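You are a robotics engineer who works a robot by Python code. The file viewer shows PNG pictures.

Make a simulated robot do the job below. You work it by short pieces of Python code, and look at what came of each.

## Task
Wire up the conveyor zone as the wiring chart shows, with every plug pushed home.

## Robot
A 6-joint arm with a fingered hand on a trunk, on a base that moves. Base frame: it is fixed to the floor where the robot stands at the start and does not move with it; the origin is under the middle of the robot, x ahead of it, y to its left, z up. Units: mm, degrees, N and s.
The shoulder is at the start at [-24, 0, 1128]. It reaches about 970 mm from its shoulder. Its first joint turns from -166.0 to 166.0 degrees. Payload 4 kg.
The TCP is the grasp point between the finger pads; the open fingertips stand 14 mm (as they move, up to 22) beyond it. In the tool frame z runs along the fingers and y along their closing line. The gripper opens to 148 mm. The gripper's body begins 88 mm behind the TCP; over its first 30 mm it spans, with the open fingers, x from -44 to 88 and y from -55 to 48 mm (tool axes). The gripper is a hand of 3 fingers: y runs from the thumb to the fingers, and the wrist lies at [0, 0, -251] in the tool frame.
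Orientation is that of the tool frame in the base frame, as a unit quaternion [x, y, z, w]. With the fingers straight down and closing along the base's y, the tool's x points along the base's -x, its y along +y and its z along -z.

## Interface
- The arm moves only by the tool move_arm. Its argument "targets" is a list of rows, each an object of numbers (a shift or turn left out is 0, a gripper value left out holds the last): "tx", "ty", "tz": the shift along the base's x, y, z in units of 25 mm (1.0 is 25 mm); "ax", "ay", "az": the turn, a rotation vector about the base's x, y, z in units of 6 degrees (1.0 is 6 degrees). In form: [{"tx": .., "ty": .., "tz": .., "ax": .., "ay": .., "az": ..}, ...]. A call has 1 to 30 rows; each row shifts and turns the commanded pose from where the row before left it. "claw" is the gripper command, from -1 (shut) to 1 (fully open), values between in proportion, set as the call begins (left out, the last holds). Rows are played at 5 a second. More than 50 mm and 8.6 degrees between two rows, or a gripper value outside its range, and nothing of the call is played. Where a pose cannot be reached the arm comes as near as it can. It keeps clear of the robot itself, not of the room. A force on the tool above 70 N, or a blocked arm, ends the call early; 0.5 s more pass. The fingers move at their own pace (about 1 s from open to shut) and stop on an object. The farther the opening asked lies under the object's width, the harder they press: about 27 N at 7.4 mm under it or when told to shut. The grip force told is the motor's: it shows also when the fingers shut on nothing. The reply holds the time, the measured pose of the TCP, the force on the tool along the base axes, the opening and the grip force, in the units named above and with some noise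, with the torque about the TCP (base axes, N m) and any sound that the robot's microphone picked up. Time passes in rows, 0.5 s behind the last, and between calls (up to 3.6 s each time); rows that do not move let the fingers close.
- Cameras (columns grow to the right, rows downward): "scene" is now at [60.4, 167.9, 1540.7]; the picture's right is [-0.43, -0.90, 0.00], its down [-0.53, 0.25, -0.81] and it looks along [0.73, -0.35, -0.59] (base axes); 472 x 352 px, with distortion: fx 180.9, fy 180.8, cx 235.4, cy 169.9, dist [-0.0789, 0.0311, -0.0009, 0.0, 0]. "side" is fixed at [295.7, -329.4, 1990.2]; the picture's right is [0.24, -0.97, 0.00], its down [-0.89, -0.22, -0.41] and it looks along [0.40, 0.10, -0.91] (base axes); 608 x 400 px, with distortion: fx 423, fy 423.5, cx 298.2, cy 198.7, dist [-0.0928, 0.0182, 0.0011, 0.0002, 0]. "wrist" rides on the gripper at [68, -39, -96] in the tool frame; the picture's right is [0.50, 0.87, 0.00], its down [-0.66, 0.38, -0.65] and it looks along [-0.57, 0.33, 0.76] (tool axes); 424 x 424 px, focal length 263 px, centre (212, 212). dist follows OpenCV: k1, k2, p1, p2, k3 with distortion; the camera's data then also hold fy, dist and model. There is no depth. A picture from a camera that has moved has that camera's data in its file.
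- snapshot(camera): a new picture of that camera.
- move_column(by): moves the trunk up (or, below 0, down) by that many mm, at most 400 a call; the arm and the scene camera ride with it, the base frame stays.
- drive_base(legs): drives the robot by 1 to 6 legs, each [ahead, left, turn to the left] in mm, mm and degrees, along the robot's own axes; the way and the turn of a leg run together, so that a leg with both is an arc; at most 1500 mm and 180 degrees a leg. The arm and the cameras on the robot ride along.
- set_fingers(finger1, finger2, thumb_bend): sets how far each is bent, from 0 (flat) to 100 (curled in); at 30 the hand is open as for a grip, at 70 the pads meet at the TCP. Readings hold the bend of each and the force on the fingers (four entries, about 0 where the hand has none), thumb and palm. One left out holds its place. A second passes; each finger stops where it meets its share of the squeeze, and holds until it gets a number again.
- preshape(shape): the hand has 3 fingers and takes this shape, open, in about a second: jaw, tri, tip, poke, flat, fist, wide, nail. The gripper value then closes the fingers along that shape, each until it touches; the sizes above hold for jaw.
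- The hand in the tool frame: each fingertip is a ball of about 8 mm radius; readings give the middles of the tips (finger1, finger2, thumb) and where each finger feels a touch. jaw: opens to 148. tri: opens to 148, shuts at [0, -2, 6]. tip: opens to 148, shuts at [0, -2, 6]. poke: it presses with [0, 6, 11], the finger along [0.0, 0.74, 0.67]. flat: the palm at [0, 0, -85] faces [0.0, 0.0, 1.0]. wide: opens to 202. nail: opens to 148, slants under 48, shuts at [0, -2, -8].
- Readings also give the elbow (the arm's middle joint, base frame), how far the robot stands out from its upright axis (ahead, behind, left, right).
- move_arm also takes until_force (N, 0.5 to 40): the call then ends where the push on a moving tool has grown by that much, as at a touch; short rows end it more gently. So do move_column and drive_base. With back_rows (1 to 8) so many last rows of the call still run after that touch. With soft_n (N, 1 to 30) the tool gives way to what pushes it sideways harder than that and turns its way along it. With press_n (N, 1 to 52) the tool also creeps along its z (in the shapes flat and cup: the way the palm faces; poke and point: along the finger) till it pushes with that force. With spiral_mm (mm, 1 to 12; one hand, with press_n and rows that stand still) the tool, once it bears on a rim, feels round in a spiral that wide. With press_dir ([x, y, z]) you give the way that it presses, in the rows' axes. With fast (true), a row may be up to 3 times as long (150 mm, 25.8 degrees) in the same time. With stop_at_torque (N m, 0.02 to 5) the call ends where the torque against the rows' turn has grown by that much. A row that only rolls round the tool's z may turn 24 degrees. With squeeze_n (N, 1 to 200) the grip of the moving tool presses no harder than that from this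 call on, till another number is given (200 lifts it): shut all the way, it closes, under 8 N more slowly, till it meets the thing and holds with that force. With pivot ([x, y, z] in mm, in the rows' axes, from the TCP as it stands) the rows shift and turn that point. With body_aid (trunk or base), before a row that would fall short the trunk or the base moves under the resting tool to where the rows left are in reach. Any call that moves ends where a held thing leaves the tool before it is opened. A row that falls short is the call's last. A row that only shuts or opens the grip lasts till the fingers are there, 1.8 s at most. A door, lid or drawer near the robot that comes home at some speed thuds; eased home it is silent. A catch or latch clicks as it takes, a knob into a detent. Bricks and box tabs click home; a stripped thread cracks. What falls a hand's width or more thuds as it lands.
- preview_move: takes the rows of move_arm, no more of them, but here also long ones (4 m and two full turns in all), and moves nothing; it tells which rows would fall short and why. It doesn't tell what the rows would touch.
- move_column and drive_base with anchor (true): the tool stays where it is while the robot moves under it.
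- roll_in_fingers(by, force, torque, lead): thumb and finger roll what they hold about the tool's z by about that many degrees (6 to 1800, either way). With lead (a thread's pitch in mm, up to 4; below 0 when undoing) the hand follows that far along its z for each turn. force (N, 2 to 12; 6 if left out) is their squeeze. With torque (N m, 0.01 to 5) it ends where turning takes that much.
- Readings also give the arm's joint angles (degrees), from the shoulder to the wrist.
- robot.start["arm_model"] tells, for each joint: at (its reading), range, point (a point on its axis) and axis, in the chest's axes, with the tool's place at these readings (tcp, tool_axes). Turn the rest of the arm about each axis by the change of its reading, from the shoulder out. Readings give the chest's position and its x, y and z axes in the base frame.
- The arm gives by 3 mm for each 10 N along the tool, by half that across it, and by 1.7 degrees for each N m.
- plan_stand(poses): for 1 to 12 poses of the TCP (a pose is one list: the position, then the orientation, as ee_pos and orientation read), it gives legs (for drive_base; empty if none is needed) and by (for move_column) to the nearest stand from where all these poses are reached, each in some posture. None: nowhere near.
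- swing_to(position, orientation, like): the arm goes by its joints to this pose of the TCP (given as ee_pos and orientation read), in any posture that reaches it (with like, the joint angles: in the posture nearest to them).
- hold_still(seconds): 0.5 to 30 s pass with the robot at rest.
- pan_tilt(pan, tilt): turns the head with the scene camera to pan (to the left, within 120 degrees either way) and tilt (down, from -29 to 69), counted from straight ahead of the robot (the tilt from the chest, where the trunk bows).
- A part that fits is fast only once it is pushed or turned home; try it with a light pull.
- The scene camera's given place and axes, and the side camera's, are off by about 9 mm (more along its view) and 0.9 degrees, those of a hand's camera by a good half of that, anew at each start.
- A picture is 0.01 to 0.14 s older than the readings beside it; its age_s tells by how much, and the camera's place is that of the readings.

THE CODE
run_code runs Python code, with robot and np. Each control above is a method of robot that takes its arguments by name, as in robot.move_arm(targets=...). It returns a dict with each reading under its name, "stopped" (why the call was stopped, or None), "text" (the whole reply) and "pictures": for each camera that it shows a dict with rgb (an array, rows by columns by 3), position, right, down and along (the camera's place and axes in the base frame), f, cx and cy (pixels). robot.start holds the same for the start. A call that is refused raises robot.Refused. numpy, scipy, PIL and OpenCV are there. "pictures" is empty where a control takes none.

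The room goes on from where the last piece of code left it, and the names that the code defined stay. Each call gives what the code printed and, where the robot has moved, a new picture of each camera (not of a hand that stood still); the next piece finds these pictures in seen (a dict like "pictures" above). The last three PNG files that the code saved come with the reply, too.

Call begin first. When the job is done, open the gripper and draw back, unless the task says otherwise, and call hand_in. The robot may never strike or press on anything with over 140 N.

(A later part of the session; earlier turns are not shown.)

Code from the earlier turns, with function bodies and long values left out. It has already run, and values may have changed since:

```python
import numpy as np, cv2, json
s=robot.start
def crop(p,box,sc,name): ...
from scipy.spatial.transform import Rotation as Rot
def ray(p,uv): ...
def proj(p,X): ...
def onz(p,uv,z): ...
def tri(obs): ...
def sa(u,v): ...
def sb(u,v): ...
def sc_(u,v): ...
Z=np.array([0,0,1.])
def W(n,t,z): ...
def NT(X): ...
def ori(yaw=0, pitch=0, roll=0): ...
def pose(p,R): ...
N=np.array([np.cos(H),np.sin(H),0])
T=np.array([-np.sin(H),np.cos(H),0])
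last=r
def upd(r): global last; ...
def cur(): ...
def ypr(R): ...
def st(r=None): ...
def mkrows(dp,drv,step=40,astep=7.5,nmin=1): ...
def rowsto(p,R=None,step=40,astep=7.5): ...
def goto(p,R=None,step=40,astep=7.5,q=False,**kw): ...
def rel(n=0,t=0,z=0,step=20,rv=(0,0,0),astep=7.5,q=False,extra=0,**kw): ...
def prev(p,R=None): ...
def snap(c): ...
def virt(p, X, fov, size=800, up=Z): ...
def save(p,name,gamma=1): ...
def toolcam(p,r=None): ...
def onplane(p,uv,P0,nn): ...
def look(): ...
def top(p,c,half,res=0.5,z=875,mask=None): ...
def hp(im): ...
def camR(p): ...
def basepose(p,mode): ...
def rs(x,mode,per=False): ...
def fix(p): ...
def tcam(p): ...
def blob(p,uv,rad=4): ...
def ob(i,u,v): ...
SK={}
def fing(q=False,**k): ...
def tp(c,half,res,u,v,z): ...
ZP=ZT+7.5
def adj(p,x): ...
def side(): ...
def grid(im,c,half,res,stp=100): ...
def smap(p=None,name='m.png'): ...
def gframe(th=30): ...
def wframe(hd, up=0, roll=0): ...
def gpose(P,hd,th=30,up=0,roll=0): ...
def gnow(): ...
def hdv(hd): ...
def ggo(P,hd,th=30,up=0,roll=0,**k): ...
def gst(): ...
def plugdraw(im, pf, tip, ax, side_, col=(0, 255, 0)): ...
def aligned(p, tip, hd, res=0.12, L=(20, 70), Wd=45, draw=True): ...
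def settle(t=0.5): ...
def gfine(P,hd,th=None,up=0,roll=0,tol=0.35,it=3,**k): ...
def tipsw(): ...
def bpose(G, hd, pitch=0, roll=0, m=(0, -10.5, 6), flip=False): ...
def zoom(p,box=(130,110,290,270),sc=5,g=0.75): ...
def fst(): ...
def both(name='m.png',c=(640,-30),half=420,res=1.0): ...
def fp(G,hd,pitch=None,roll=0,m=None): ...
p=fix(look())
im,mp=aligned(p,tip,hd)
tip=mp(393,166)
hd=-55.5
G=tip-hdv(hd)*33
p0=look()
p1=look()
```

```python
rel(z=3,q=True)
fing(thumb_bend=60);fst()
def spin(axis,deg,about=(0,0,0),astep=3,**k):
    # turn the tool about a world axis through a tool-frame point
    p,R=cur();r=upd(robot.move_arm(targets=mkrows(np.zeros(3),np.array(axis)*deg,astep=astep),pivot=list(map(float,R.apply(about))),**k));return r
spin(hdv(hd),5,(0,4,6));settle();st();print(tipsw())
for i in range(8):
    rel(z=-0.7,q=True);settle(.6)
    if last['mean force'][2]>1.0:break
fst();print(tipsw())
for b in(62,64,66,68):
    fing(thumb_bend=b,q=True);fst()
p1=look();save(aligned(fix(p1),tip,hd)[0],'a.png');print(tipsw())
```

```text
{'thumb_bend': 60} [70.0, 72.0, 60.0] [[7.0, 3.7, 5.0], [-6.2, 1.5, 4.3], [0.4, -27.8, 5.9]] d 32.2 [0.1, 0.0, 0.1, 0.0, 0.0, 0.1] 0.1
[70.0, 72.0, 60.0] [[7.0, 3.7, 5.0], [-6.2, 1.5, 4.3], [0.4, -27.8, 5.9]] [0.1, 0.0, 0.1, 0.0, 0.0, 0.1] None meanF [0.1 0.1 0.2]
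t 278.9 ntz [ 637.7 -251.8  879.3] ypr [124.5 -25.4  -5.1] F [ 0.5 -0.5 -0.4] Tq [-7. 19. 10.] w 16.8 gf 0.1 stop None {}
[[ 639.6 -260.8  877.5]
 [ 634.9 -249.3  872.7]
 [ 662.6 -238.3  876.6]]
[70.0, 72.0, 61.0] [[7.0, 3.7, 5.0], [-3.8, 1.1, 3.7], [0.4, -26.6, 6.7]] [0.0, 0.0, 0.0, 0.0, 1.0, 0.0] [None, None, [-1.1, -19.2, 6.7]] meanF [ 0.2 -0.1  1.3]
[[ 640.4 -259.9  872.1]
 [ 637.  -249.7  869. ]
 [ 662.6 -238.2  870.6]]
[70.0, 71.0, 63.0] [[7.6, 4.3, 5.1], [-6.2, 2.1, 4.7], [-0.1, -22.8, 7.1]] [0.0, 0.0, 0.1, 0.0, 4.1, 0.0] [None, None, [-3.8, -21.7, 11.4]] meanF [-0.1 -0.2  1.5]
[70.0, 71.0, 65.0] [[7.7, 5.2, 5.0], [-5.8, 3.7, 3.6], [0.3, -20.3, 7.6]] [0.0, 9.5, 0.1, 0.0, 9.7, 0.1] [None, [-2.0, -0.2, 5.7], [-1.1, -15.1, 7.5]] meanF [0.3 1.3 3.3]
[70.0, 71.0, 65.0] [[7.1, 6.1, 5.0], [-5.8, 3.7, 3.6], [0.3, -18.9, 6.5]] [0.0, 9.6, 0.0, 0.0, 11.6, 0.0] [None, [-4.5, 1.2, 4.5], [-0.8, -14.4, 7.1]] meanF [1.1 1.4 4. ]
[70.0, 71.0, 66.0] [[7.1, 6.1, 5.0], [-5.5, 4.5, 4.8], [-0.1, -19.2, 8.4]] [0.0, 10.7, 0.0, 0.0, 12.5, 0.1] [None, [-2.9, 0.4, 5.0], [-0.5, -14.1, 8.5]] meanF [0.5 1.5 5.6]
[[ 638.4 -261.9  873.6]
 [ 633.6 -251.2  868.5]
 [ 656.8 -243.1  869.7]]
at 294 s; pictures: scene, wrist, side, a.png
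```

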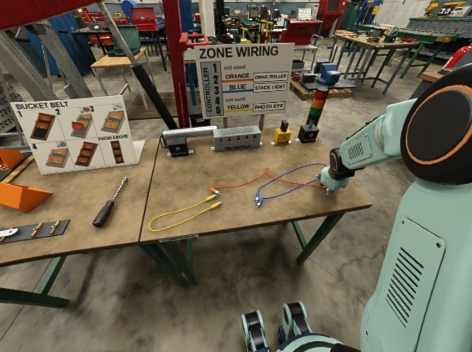

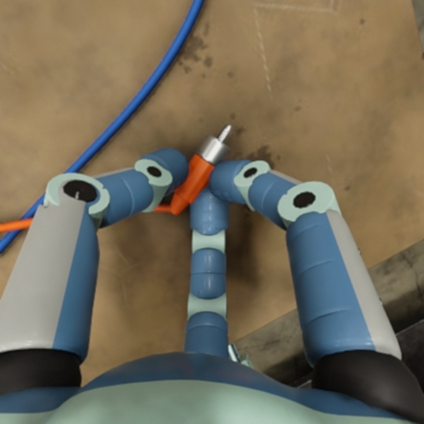

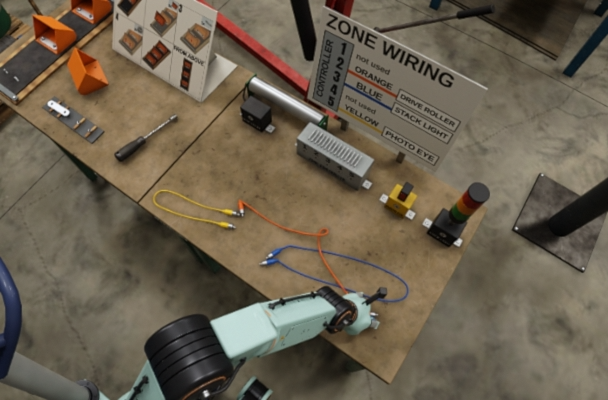

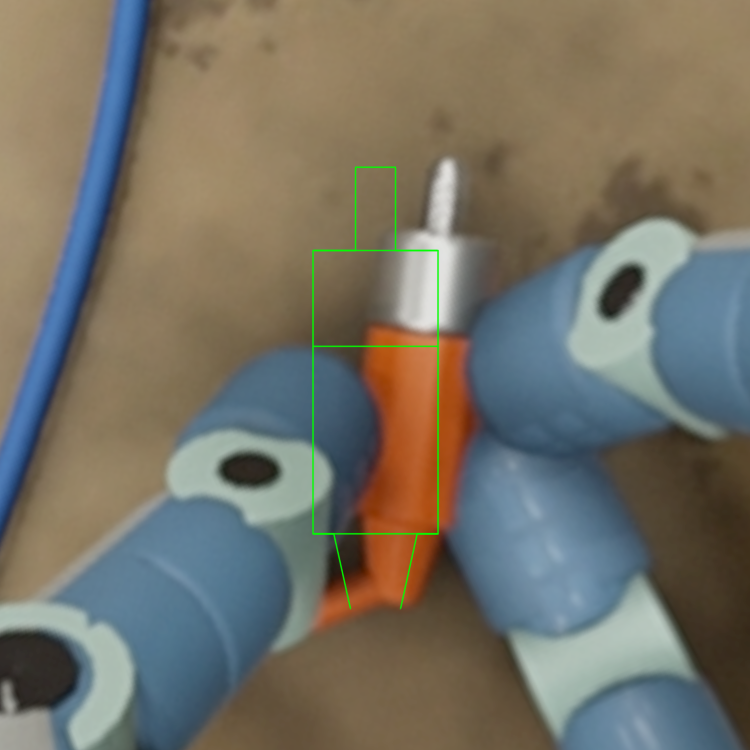

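```python
fing(finger1=72,q=True);fst()
fing(finger1=74,q=True);fst();p1=look()
rel(z=4,step=1,q=True);settle();fst();a=look()
rel(z=4,step=1,q=True);settle();fst();b=look();print(tipsw())
save(np.hstack([zoom(x,(140,105,260,235),sc=5) for x in(p1,a,b)]),'a.png')
```

```text
[70.0, 71.0, 66.0] [[6.3, 7.0, 4.6], [-6.1, 5.0, 3.6], [-0.2, -19.1, 8.1]] [0.0, 9.5, 0.1, 0.0, 12.4, 0.1] [None, [-4.5, 1.1, 5.0], [-1.1, -14.1, 9.1]] meanF [1.2 1.7 5.1]
[70.0, 71.0, 66.0] [[6.8, 6.2, 5.2], [-6.1, 5.4, 5.2], [-0.2, -19.1, 8.1]] [0.0, 10.9, 0.0, 0.0, 12.3, 0.0] [None, [-3.9, 0.9, 5.6], [-0.6, -13.0, 8.1]] meanF [1.  1.  5.3]
[70.0, 70.0, 66.0] [[6.7, 6.7, 6.2], [-6.1, 5.4, 5.2], [-0.2, -19.1, 8.1]] [0.1, 9.6, 0.0, 0.1, 10.2, 0.0] [None, [-3.9, 1.3, 6.1], [-1.4, -12.8, 7.7]] meanF [-0.   0.1 -0.1]
[70.0, 70.0, 66.0] [[6.7, 6.7, 6.2], [-6.1, 5.4, 5.2], [-0.2, -19.1, 8.1]] [0.1, 9.7, 0.0, 0.0, 10.2, 0.0] [None, [-3.7, 1.1, 5.8], [-0.2, -13.2, 8.3]] meanF [ 0.1  0.4 -0.1]
[[ 637.7 -263.2  876.4]
 [ 632.3 -252.3  871.9]
 [ 656.1 -243.9  874. ]]
at 301 s; pictures: scene, wrist, side, a.png
```

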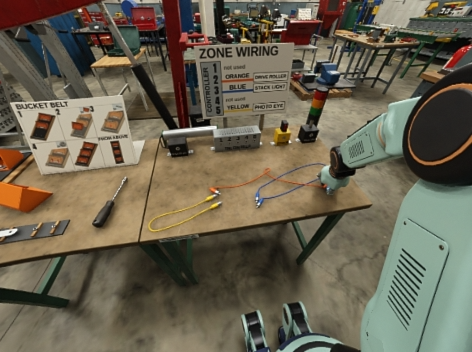

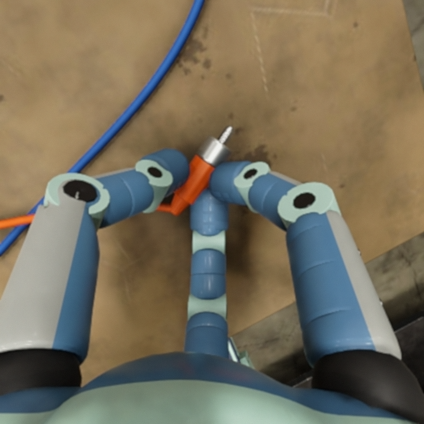

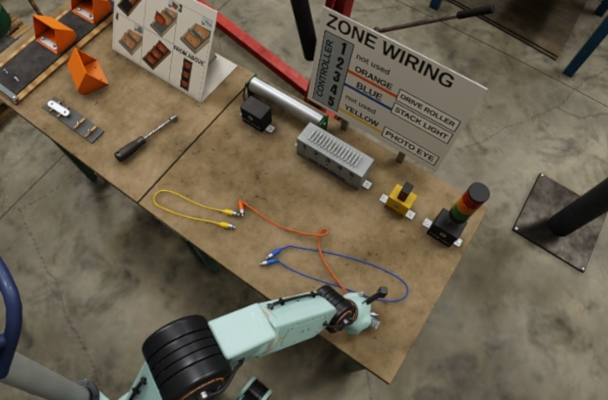

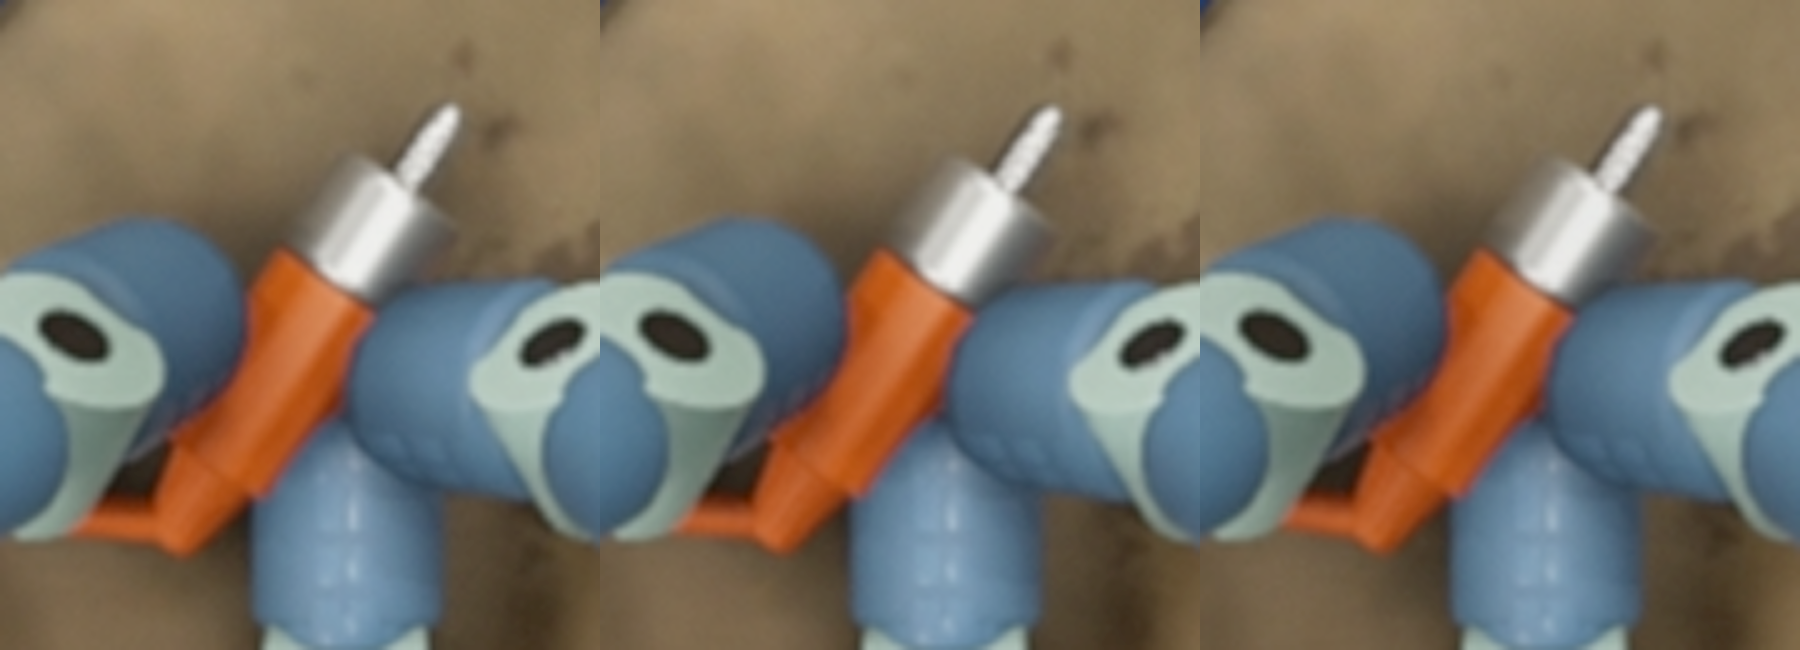

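```python
upd(robot.move_arm(targets=[dict(tx=0.)]*2,squeeze_n=20));fst()
fing(finger1=73,q=True);fst();a=look()
fing(finger1=73,thumb_bend=68,q=True);fst();c=look()
save(np.hstack([zoom(x,(140,105,260,235),sc=5) for x in(b,a,c)]),'a.png')
```

```text
[70.0, 71.0, 66.0] [[5.9, 6.3, 5.3], [-6.6, 4.4, 4.2], [-0.2, -18.8, 7.7]] [0.1, 11.7, 0.0, 0.0, 12.0, 0.0] [None, [-3.3, 0.6, 5.0], [-0.6, -13.9, 7.9]] meanF [-0.2  0.2 -0.2]
[70.0, 71.0, 66.0] [[7.5, 5.9, 5.0], [-5.5, 5.5, 5.4], [-0.5, -18.0, 7.6]] [0.0, 12.2, 0.1, 0.0, 11.7, 0.0] [None, [-4.0, 0.8, 5.9], [-1.8, -12.1, 8.4]] meanF [ 0.2  0.1 -0.3]
[70.0, 70.0, 66.0] [[6.8, 5.5, 4.9], [-5.5, 4.8, 5.1], [-0.1, -17.0, 7.5]] [10.3, 13.2, 0.0, 0.1, 16.4, 0.0] [[3.3, 2.8, 10.1], [-4.3, 1.8, 6.5], [-1.2, -12.6, 7.6]] meanF [ 0.   0.  -0.5]
at 306 s; pictures: scene, wrist, side, a.png
```

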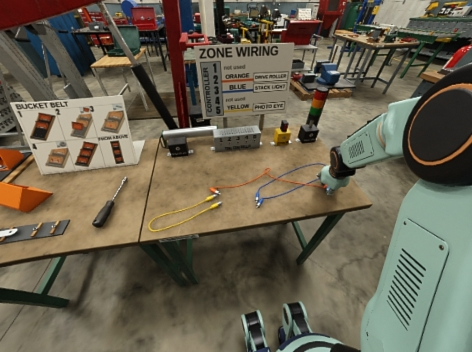

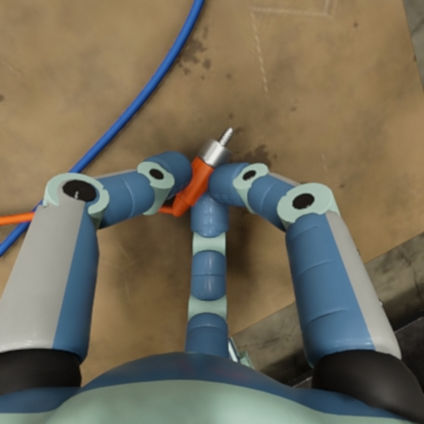

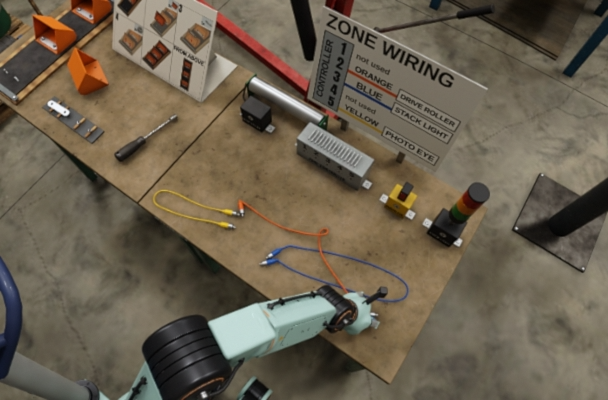

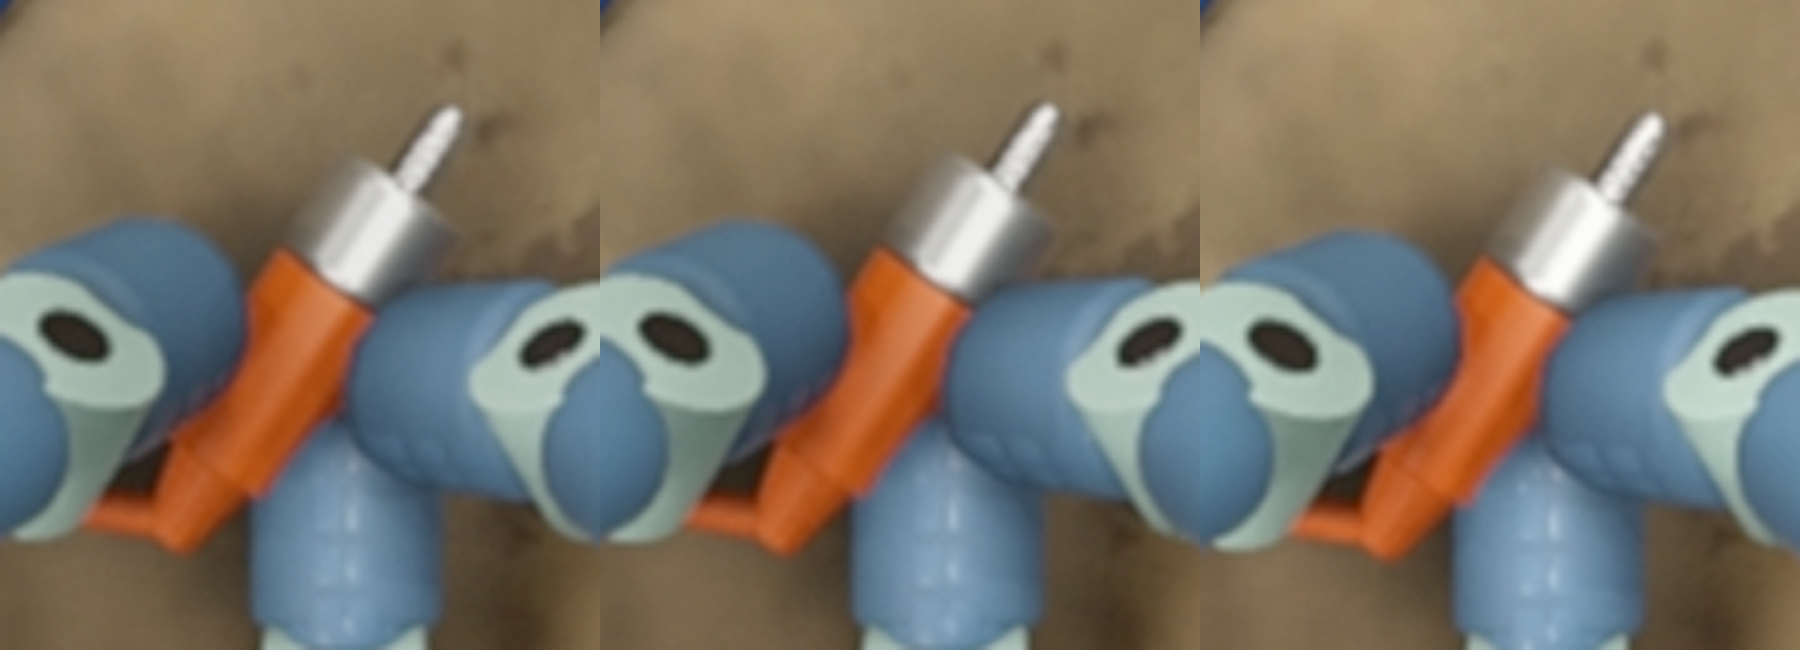

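```python
RP=ori(-55.5,25)*Rot.from_euler('z',180,degrees=True);RP=Rot.from_rotvec(hdv(-55.5)*5,degrees=True)*RP
print(ypr(RP),ypr(cur()[1]))
class HP: pass
hp_=HP();hp_.up=RP.inv().apply(Z);hp_.c=np.array([-2.6,-5.4,7.0]);hp_.f=RP.inv().apply(hdv(-55.5-7));hp_.tip=hp_.c+hp_.f*36
def tview(p,res=0.1,L=(15,60),Wd=25,draw=True):
    f=hp_.f;rt=np.cross(f,hp_.up);tip=hp_.tip;q=tcam(p)
    u,v=np.meshgrid(np.arange(-Wd,Wd,res),np.arange(-L[0],L[1],res))
    P=tip+u[...,None]*rt-v[...,None]*f
    m=proj(q,P.reshape(-1,3)).reshape(*u.shape,2).astype(np.float32)
    im=cv2.remap(p['rgb'],m[...,0],m[...,1],cv2.INTER_CUBIC);im=(255*(im/255.)**.75).astype(np.uint8)
    if draw:plugdraw(im,lambda X:np.c_[((X-tip)@rt+Wd)/res,(-(X-tip)@f+L[0])/res],tip,f,rt)
    return im
def hadj(dr=0,df=0,dyaw=0):
    # shift the model tip right/forward (mm), and turn the model to the right about its tip (deg)
    rt=np.cross(hp_.f,hp_.up);hp_.tip=hp_.tip+rt*dr+hp_.f*df;hp_.f=Rot.from_rotvec(-hp_.up*dyaw,degrees=True).apply(hp_.f)
def ipose(tipw,hd=0,up=0,roll=0):
    Gm=Rot.from_matrix(np.array([hp_.f,np.cross(hp_.f,hp_.up),-hp_.up]).T)
    R=wframe(hd,up,roll)*Gm.inv();return tipw-R.apply(hp_.tip),R
def tipnow():
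    p,R=cur();f=NT(R.apply(hp_.f));return NT(p+R.apply(hp_.tip)),np.degrees([np.arctan2(f[1],f[0]),np.arcsin(f[2])])
rel(z=40,step=8,q=True)
goto(*ipose(W(730,-150,960),-35),step=15,astep=4);
goto(*ipose(W(830,40,950),0),step=15,astep=4)
goto(*ipose(W(890,100,912),0),step=15,astep=4);settle();fst();print(tipnow(),last['joint angles'])
d=look()
save(np.hstack([tview(x) for x in(c,d)]),'a.png');both()
```

```text
[124.5 -25.   -5. ] [124.5 -25.3  -5.1]
t 310.1 ntz [ 697.4 -135.1  966.5] ypr [152.  -25.   -5.3] F [-0.7 -0.6 -0.8] Tq [-13.   6. -30.] w 8.6 gf 19.9 stop None {'touch': [[4.3, 3.4, 9.2], [-4.6, 2.1, 5.6], [-0.8, -12.3, 6.7]]}
t 313.1 ntz [795.7  36.3 957.7] ypr [-172.9  -25.2   -4.6] F [0.2 0.2 0.4] Tq [-11.  28. -50.] w 8.5 gf 19.8 stop None {'touch': [[4.5, 3.8, 9.7], [-5.1, 1.7, 6.3], [-1.4, -11.8, 6.7]]}
t 314.9 ntz [853.4  92.7 918.6] ypr [-173.1  -24.9   -5.1] F [0.3 0.4 0.1] Tq [-19.  -7. -10.] w 8.5 gf 19.4 stop None {'touch': [[3.3, 3.4, 9.8], [-4.6, 2.7, 5.7], [-1.6, -11.7, 6.8]]}
[70.0, 70.0, 66.0] [[6.8, 5.5, 4.9], [-7.3, 6.3, 4.6], [0.3, -15.8, 6.1]] [10.2, 12.9, 0.0, 0.0, 16.2, 0.1] [[4.2, 3.8, 10.6], [-5.6, 1.9, 5.9], [-1.8, -12.7, 7.0]] meanF [-0.1 -0.5 -0.5]
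(array([889.1,  98.6, 911.9]), array([-0.1, -0. ])) [-5.4, 32.4, 0.0, 75.0, 7.0, 37.2, 85.0]
at 316 s; pictures: scene, wrist, side, a.png, m.png
```

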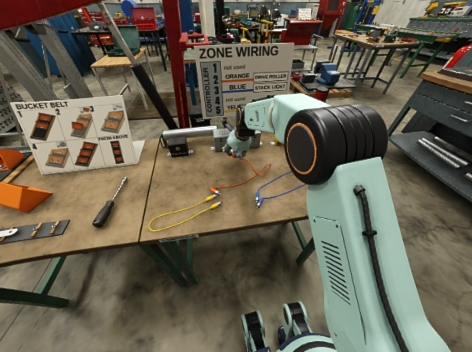

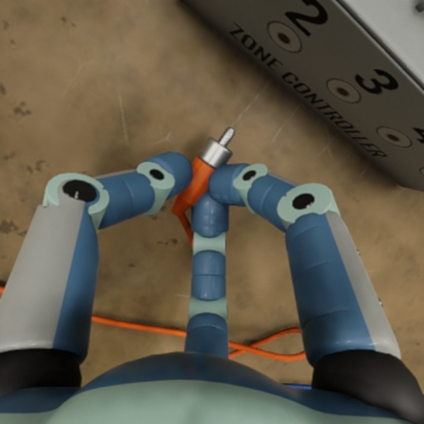

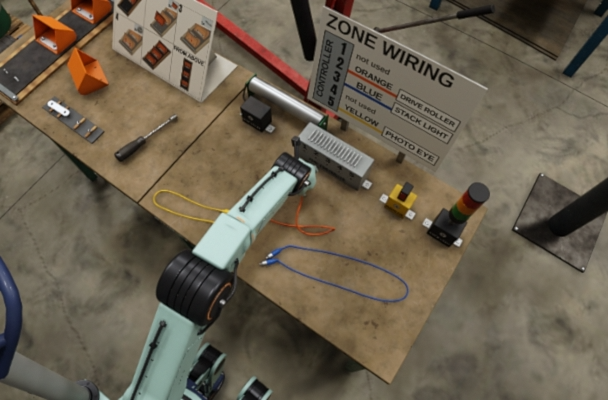

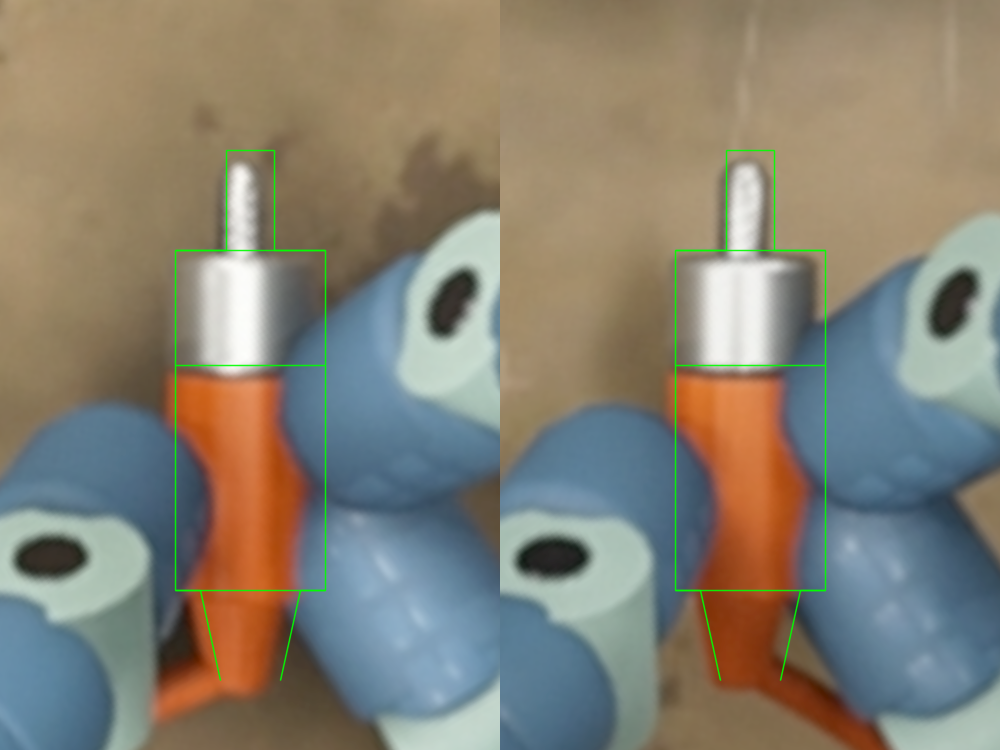

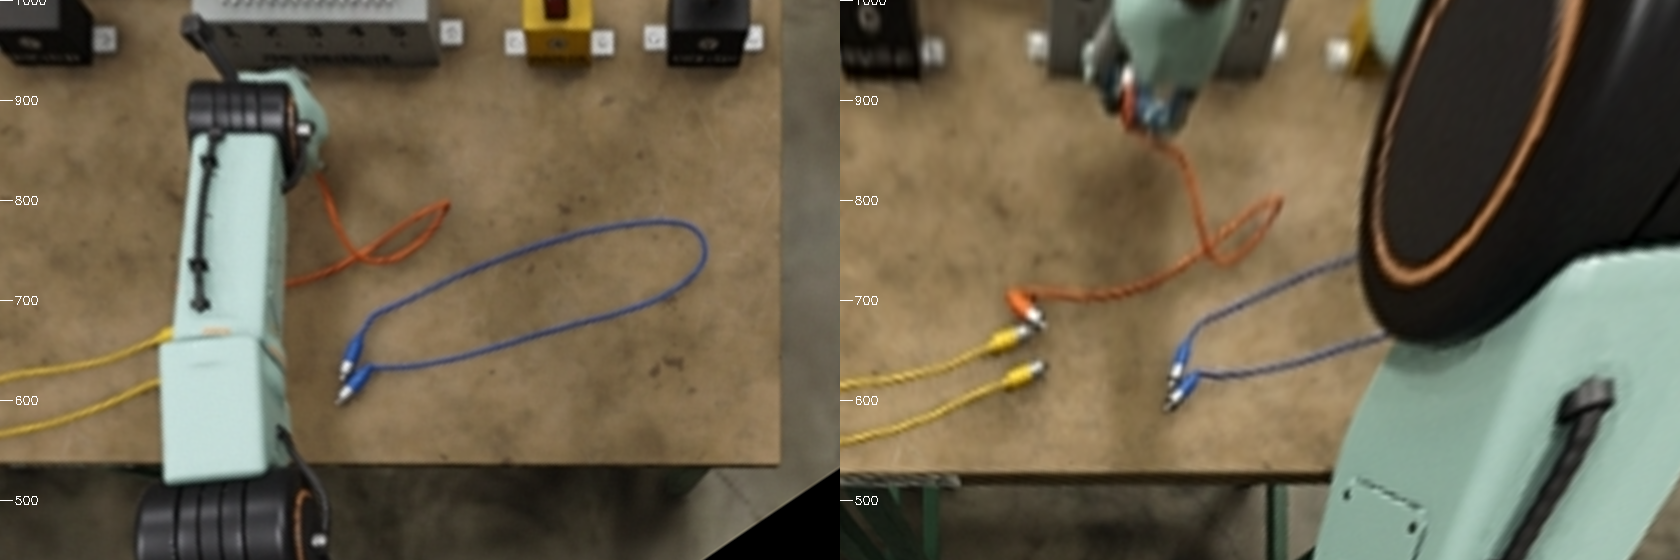

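```python
hadj(-0.6,-0.9,0.7)
def sview(p,S,res=0.08):
    # tool-frame level view with the expected socket ring drawn
    im=tview(p,res=res,L=(25,35),Wd=25)
    q=tcam(p);pf=fix(p);f=hp_.f;rt=np.cross(f,hp_.up)
    a=np.linspace(0,2*np.pi,40)
    for rad in(9,2.7):
        uv=proj(pf,S+rad*(np.cos(a)[:,None]*T+np.sin(a)[:,None]*Z))
        X=np.array([onplane(q,x,hp_.tip,hp_.up) for x in uv])-hp_.tip
        cv2.polylines(im,[np.int32(np.c_[(X@rt+25)/res,(-X@f+25)/res]*16)],True,(255,0,255),1,cv2.LINE_AA,4)
    return im
S=SK['2'].copy();S=W(935.4,NT(S)[1],910.6)
goto(*ipose(S-N*12,0),step=8);settle();a=look();print(tipnow())
goto(*ipose(S-N*4,0),step=4,until_force=4);settle();fst();b=look();print(tipnow())
save(np.hstack([sview(x,S) for x in(a,b)]),'a.png')
```

```text
t 317.3 ntz [889.9  93.6 918.4] ypr [-172.1  -25.    -5.1] F [-0.  -0.2  0.2] Tq [-24.  34.  20.] w 8.5 gf 19.5 stop None {'touch': [[3.9, 3.9, 9.6], [-4.8, 1.9, 6.2], [-1.2, -12.4, 7.6]]}
(array([924.6, 100.8, 911.1]), array([ 0.1, -0.1]))
t 319.6 ntz [895.3  93.1 916.5] ypr [-172.2  -24.8   -5.1] F [-0.9 -0.   0.1] Tq [-13. -48.  10.] w 8.5 gf 20.0 stop None {'touch': [[4.1, 4.6, 10.0], [-4.7, 2.6, 5.6], [-1.1, -12.3, 6.9]]}
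[70.0, 70.0, 66.0] [[6.8, 5.5, 4.9], [-7.3, 6.3, 4.6], [0.3, -15.8, 6.1]] [10.2, 13.0, 0.0, 0.0, 16.2, 0.0] [[4.1, 3.8, 10.5], [-5.2, 2.0, 6.3], [-1.3, -12.0, 7.4]] meanF [-0.2 -0.  -0.1]
(array([930.1, 100.4, 909.6]), array([ 0.2, -0.1]))
at 321 s; pictures: scene, wrist, side, a.png
```

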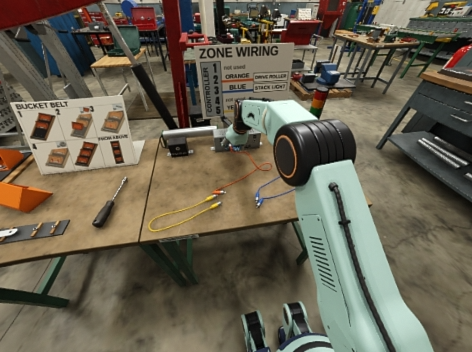

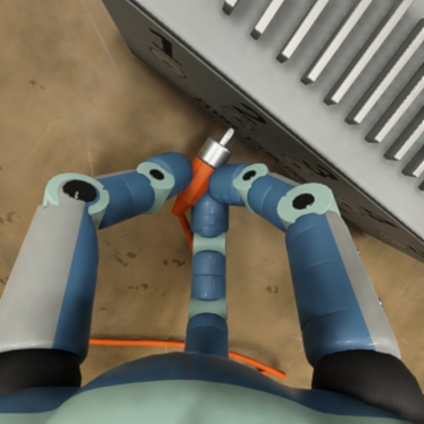

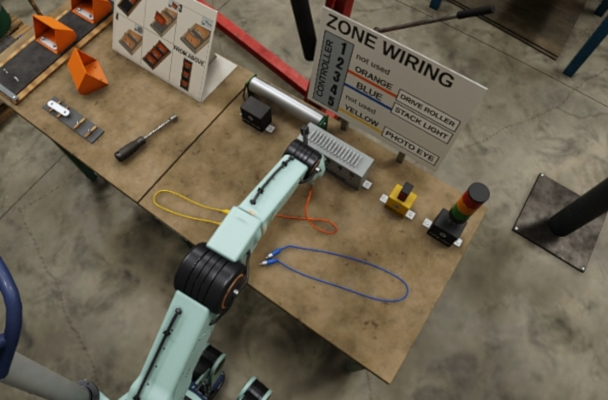

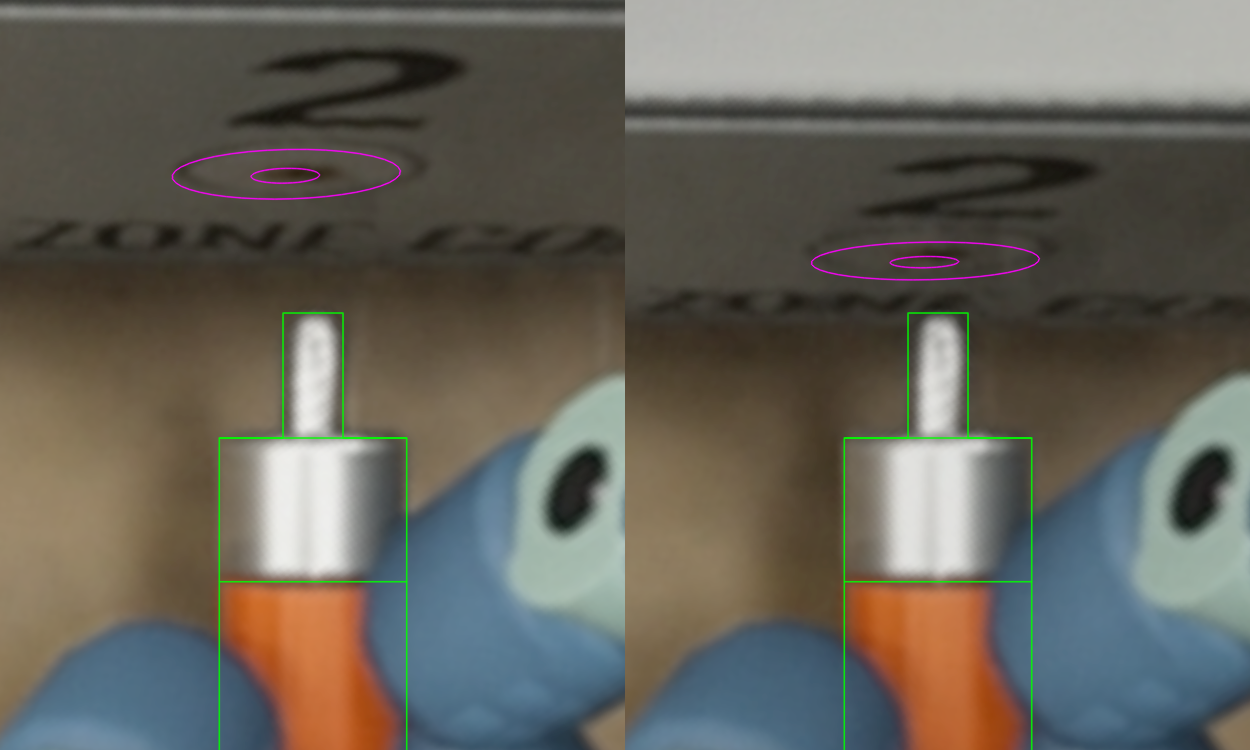

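```python
rel(t=0.4,q=True)
rel(n=10,step=1,until_force=3);settle(1);fst();a=look();print(tipnow())
save(np.hstack([sview(x,S) for x in(b,a)]),'a.png')
```

```text
t 323.5 ntz [902.   93.9 918. ] ypr [-172.2  -24.9   -5. ] F [-0.9 -0.   0.2] Tq [-13.   6.  30.] w 8.5 gf 18.8 stop stopped in row 10: the force on the tool changed by as much as was asked; the commanded pose now lies on the row's line, as far along as the tool got {'touch': [[2.5, 4.7, 10.5], [-5.6, 2.3, 6.1], [-1.3, -12.0, 7.9]]}
[70.0, 70.0, 66.0] [[5.8, 5.5, 5.3], [-7.3, 6.3, 4.6], [0.3, -15.8, 6.1]] [8.9, 12.4, 0.0, 0.0, 16.4, 0.0] [[3.0, 3.1, 9.7], [-4.7, 2.4, 5.4], [-0.8, -11.8, 8.0]] meanF [ 0.3  1.2 -0.1]
(array([936.7, 100.6, 910.9]), array([ 0.3, -0.1]))
at 325 s; pictures: scene, wrist, side, a.png
```

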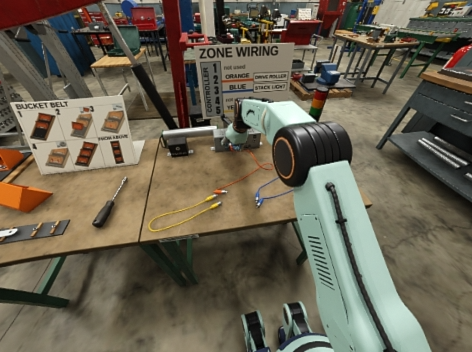

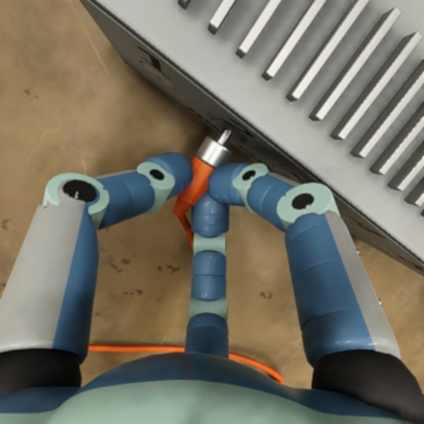

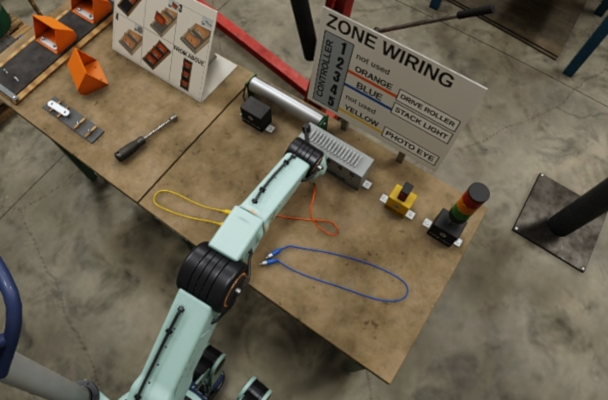

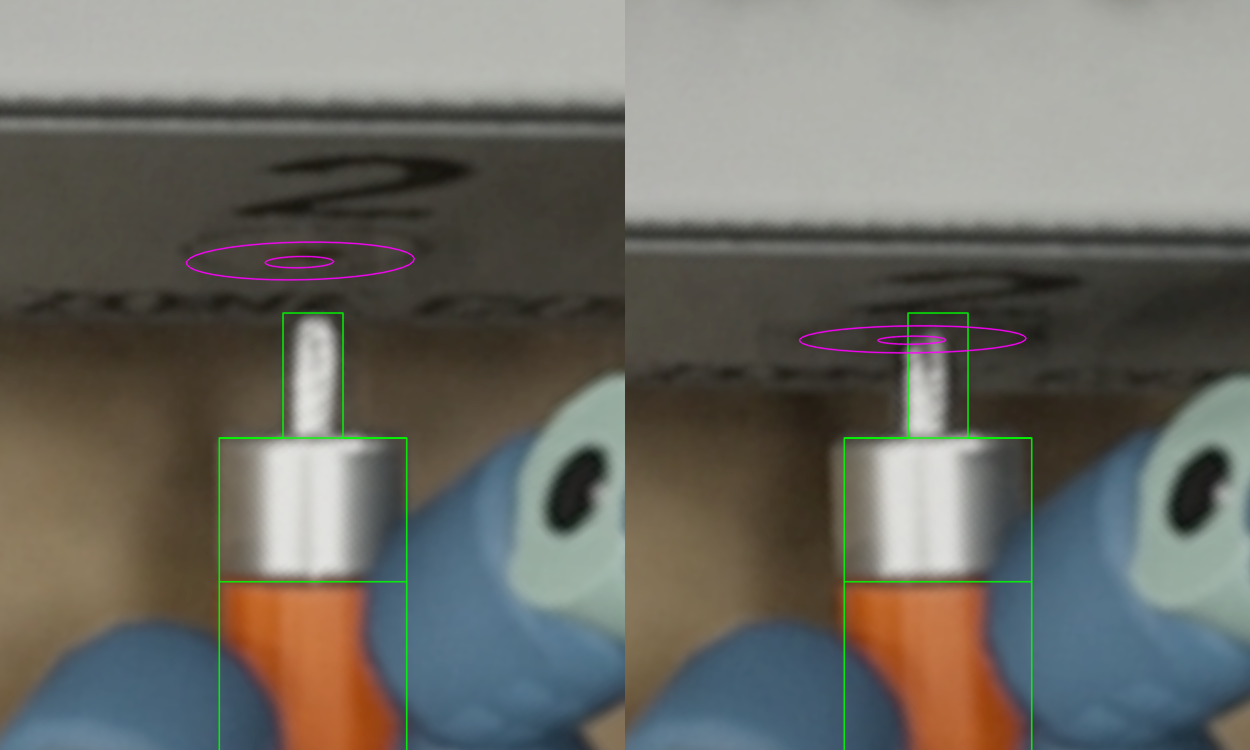

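```python
def mf(): return NT(np.array(last['mean force']))
def extra(): return {k:v for k,v in last.items() if k not in s and k not in('touch','mean force','pictures','joints allow a turn about the tool\'s z of')}
def stepin(n=1,t=0,z=0):
    r=upd(robot.move_arm(targets=mkrows(W(n,t,z),np.zeros(3),step=1)+[dict(tx=0.)]*5))
    print('F',mf(),'tip',tipnow()[0],'ff',last['finger forces'][:2],last['finger forces'][4],last['stopped'],extra())
stepin(0,1.0);ims=[]
for i in range(4):
    stepin(1.2)
    if i in(1,3):ims.append(sview(snap('wrist'),S))
    if mf()[0]<-9:break
fst();save(np.hstack(ims+[sview(snap('wrist'),S)])[:,:1250],'a.png')
```

```text
F [-0.4  0.9  0. ] tip [936.8 100.7 910.9] ff [9.1, 12.4] 16.3 None {}
F [-3.1 -0.  -0.2] tip [937.1 101.4 910.8] ff [10.2, 12.5] 16.0 None {}
F [-4.5  0.4  0.1] tip [940.  100.1 909.3] ff [9.6, 12.2] 16.3 None {}
F [-6.2 -0.  -0.6] tip [940.2 100.7 909.7] ff [10.4, 12.5] 16.1 None {}
F [-7.1  0.7 -0.4] tip [940.7 100.3 910.7] ff [10.0, 12.7] 16.3 None {}
[71.0, 70.0, 66.0] [[4.9, 6.0, 4.8], [-7.3, 6.3, 4.6], [0.3, -15.8, 6.1]] [10.0, 12.7, 0.0, 0.0, 16.3, 0.0] [[2.2, 4.3, 9.8], [-5.5, 2.6, 5.8], [-0.8, -12.0, 8.5]] meanF [-7.1  0.7 -0.4]
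at 334 s; pictures: scene, wrist, side, a.png
```

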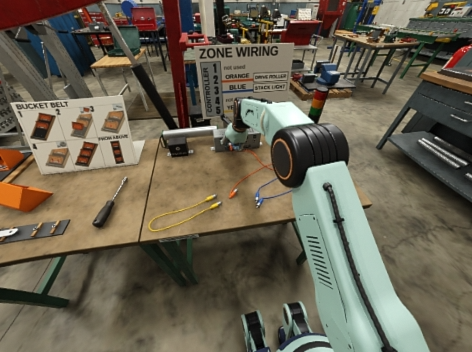

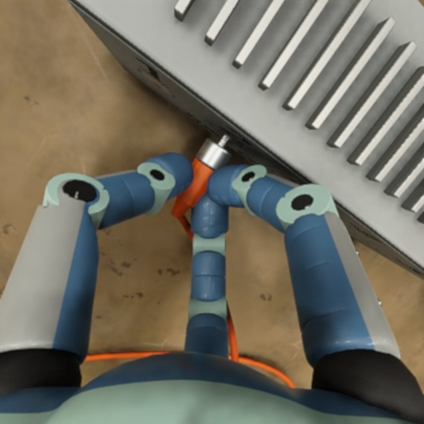

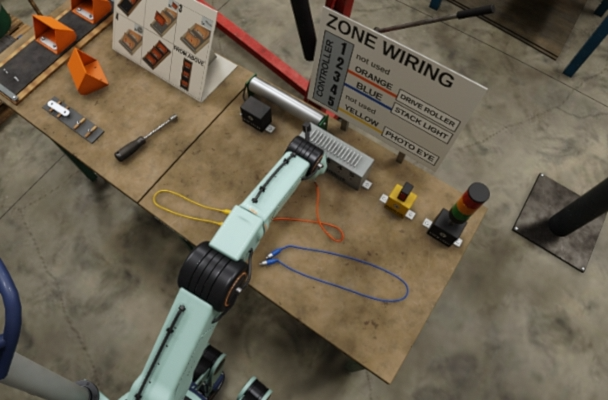

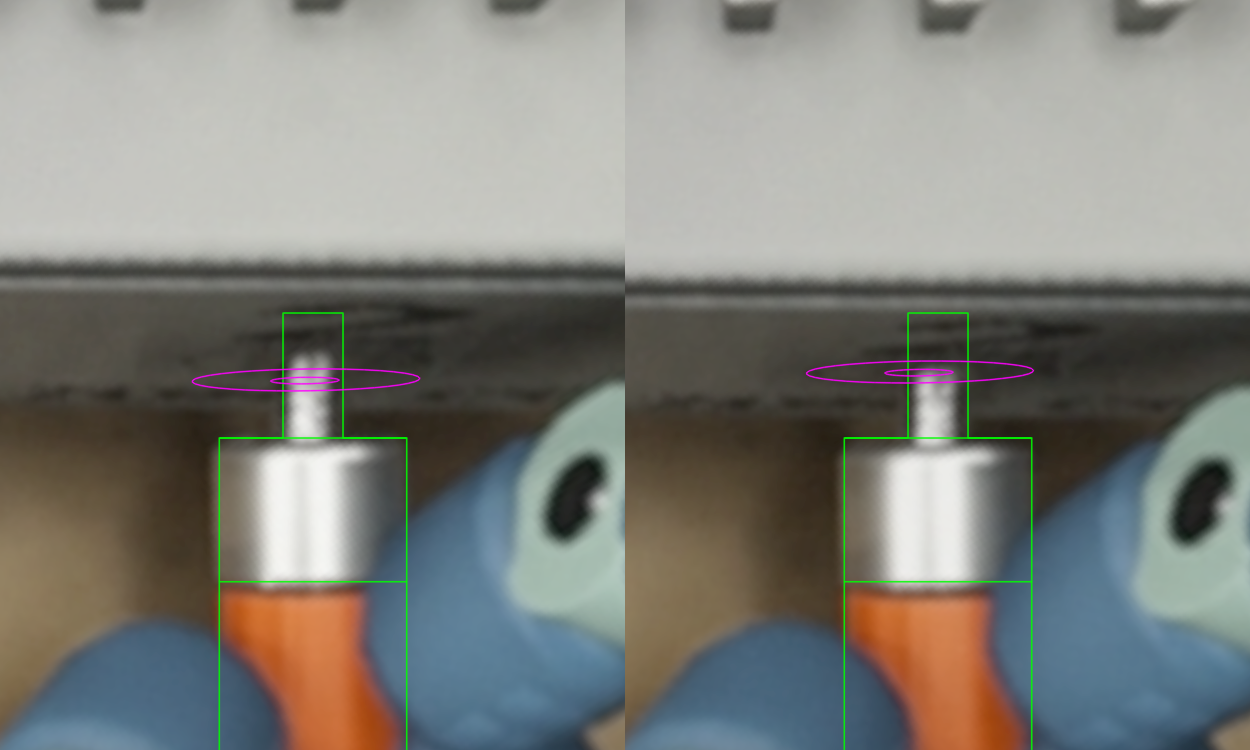

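```python
ims=[]
for i in range(6):
    stepin(1.2);ims.append(sview(snap('wrist'),S)[200:650,150:475])
    if mf()[0]<-15:break
fst();save(np.hstack(ims),'a.png')
```

```text
F [-8.9  0.6  0.1] tip [942.2 101.  910.8] ff [10.0, 12.5] 16.4 None {}
F [-9.9  0.7  0.2] tip [941.9 101.6 910.9] ff [10.5, 11.9] 16.7 None {}
F [-11.9   0.3   1.1] tip [943.  101.6 909.5] ff [10.5, 11.9] 17.1 None {}
F [-12.6   0.8   0.2] tip [943.5 101.2 909.9] ff [10.4, 12.1] 17.6 None {}
F [-13.2   1.    0.3] tip [943.5 102.8 910.6] ff [10.2, 12.0] 17.6 None {}
F [-15.2   0.5   1.3] tip [944.8 102.4 910.6] ff [10.4, 12.1] 17.9 None {}
[72.0, 68.0, 66.0] [[1.4, 6.8, 4.6], [-9.8, 4.6, 5.9], [0.3, -15.8, 6.1]] [10.4, 12.1, 0.0, 0.1, 17.9, 0.1] [[0.5, 3.2, 9.8], [-8.5, 2.8, 7.3], [-0.8, -11.0, 7.0]] meanF [-15.2   0.5   1.3]
at 345 s; pictures: scene, wrist, side, a.png
```

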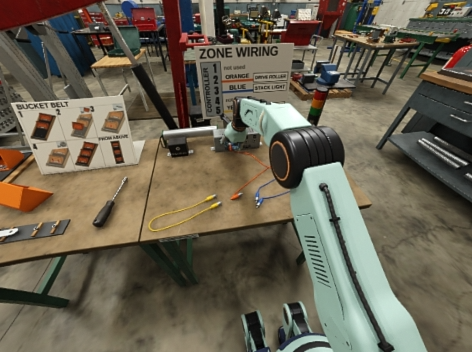

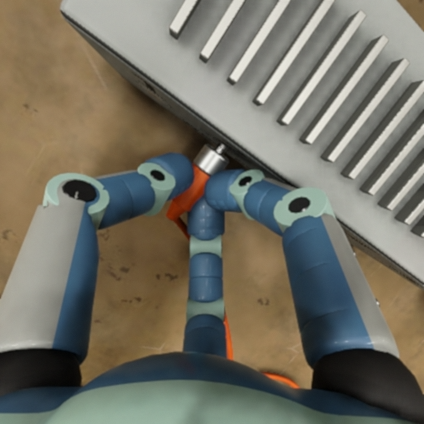

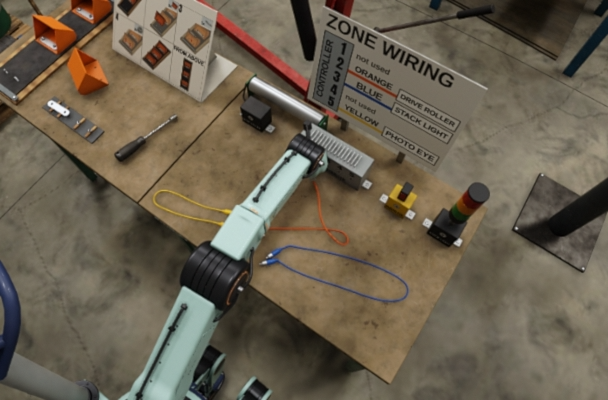

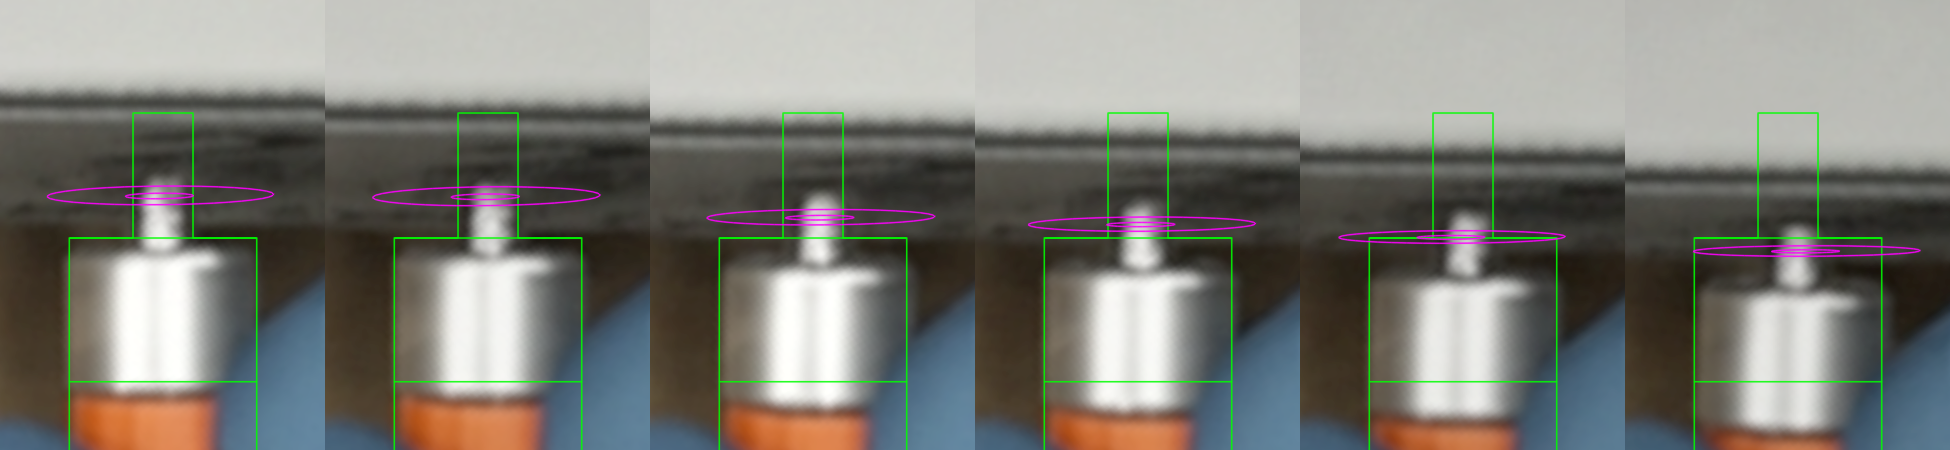

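```python
def wrench(n=8):
    F=[];Q=[]
    for i in range(n):
        settle(.5);F.append(last['mean force']);Q.append(last['torque'])
    F=np.mean(F,0);Q=np.mean(Q,0)*1000
    Qs=Q+np.cross(cur()[0]-S,F);print('F',NT(F),'Q tcp',NT(Q),'Q about socket',NT(Qs));return F,Qs
wrench();fst()
a=look();save(np.hstack([tview(d),tview(a,draw=False)]),'a.png')
save(virt(snap('scene'),S-N*20,14,700),'b.png',.7)
```

```text
F [-14.7   0.6   1.1] Q tcp [-10.2 139.6 103.8] Q about socket [-20.3  61.3  11.8]
[72.0, 68.0, 66.0] [[1.4, 6.8, 4.6], [-9.8, 4.6, 5.9], [0.3, -15.8, 6.1]] [10.4, 12.0, 0.1, 0.0, 18.0, 0.0] [[-0.4, 2.7, 10.1], [-8.7, 1.9, 6.9], [-0.4, -10.8, 7.0]] meanF [-14.6   0.6   0.6]
at 350 s; pictures: scene, wrist, side, a.png, b.png
```

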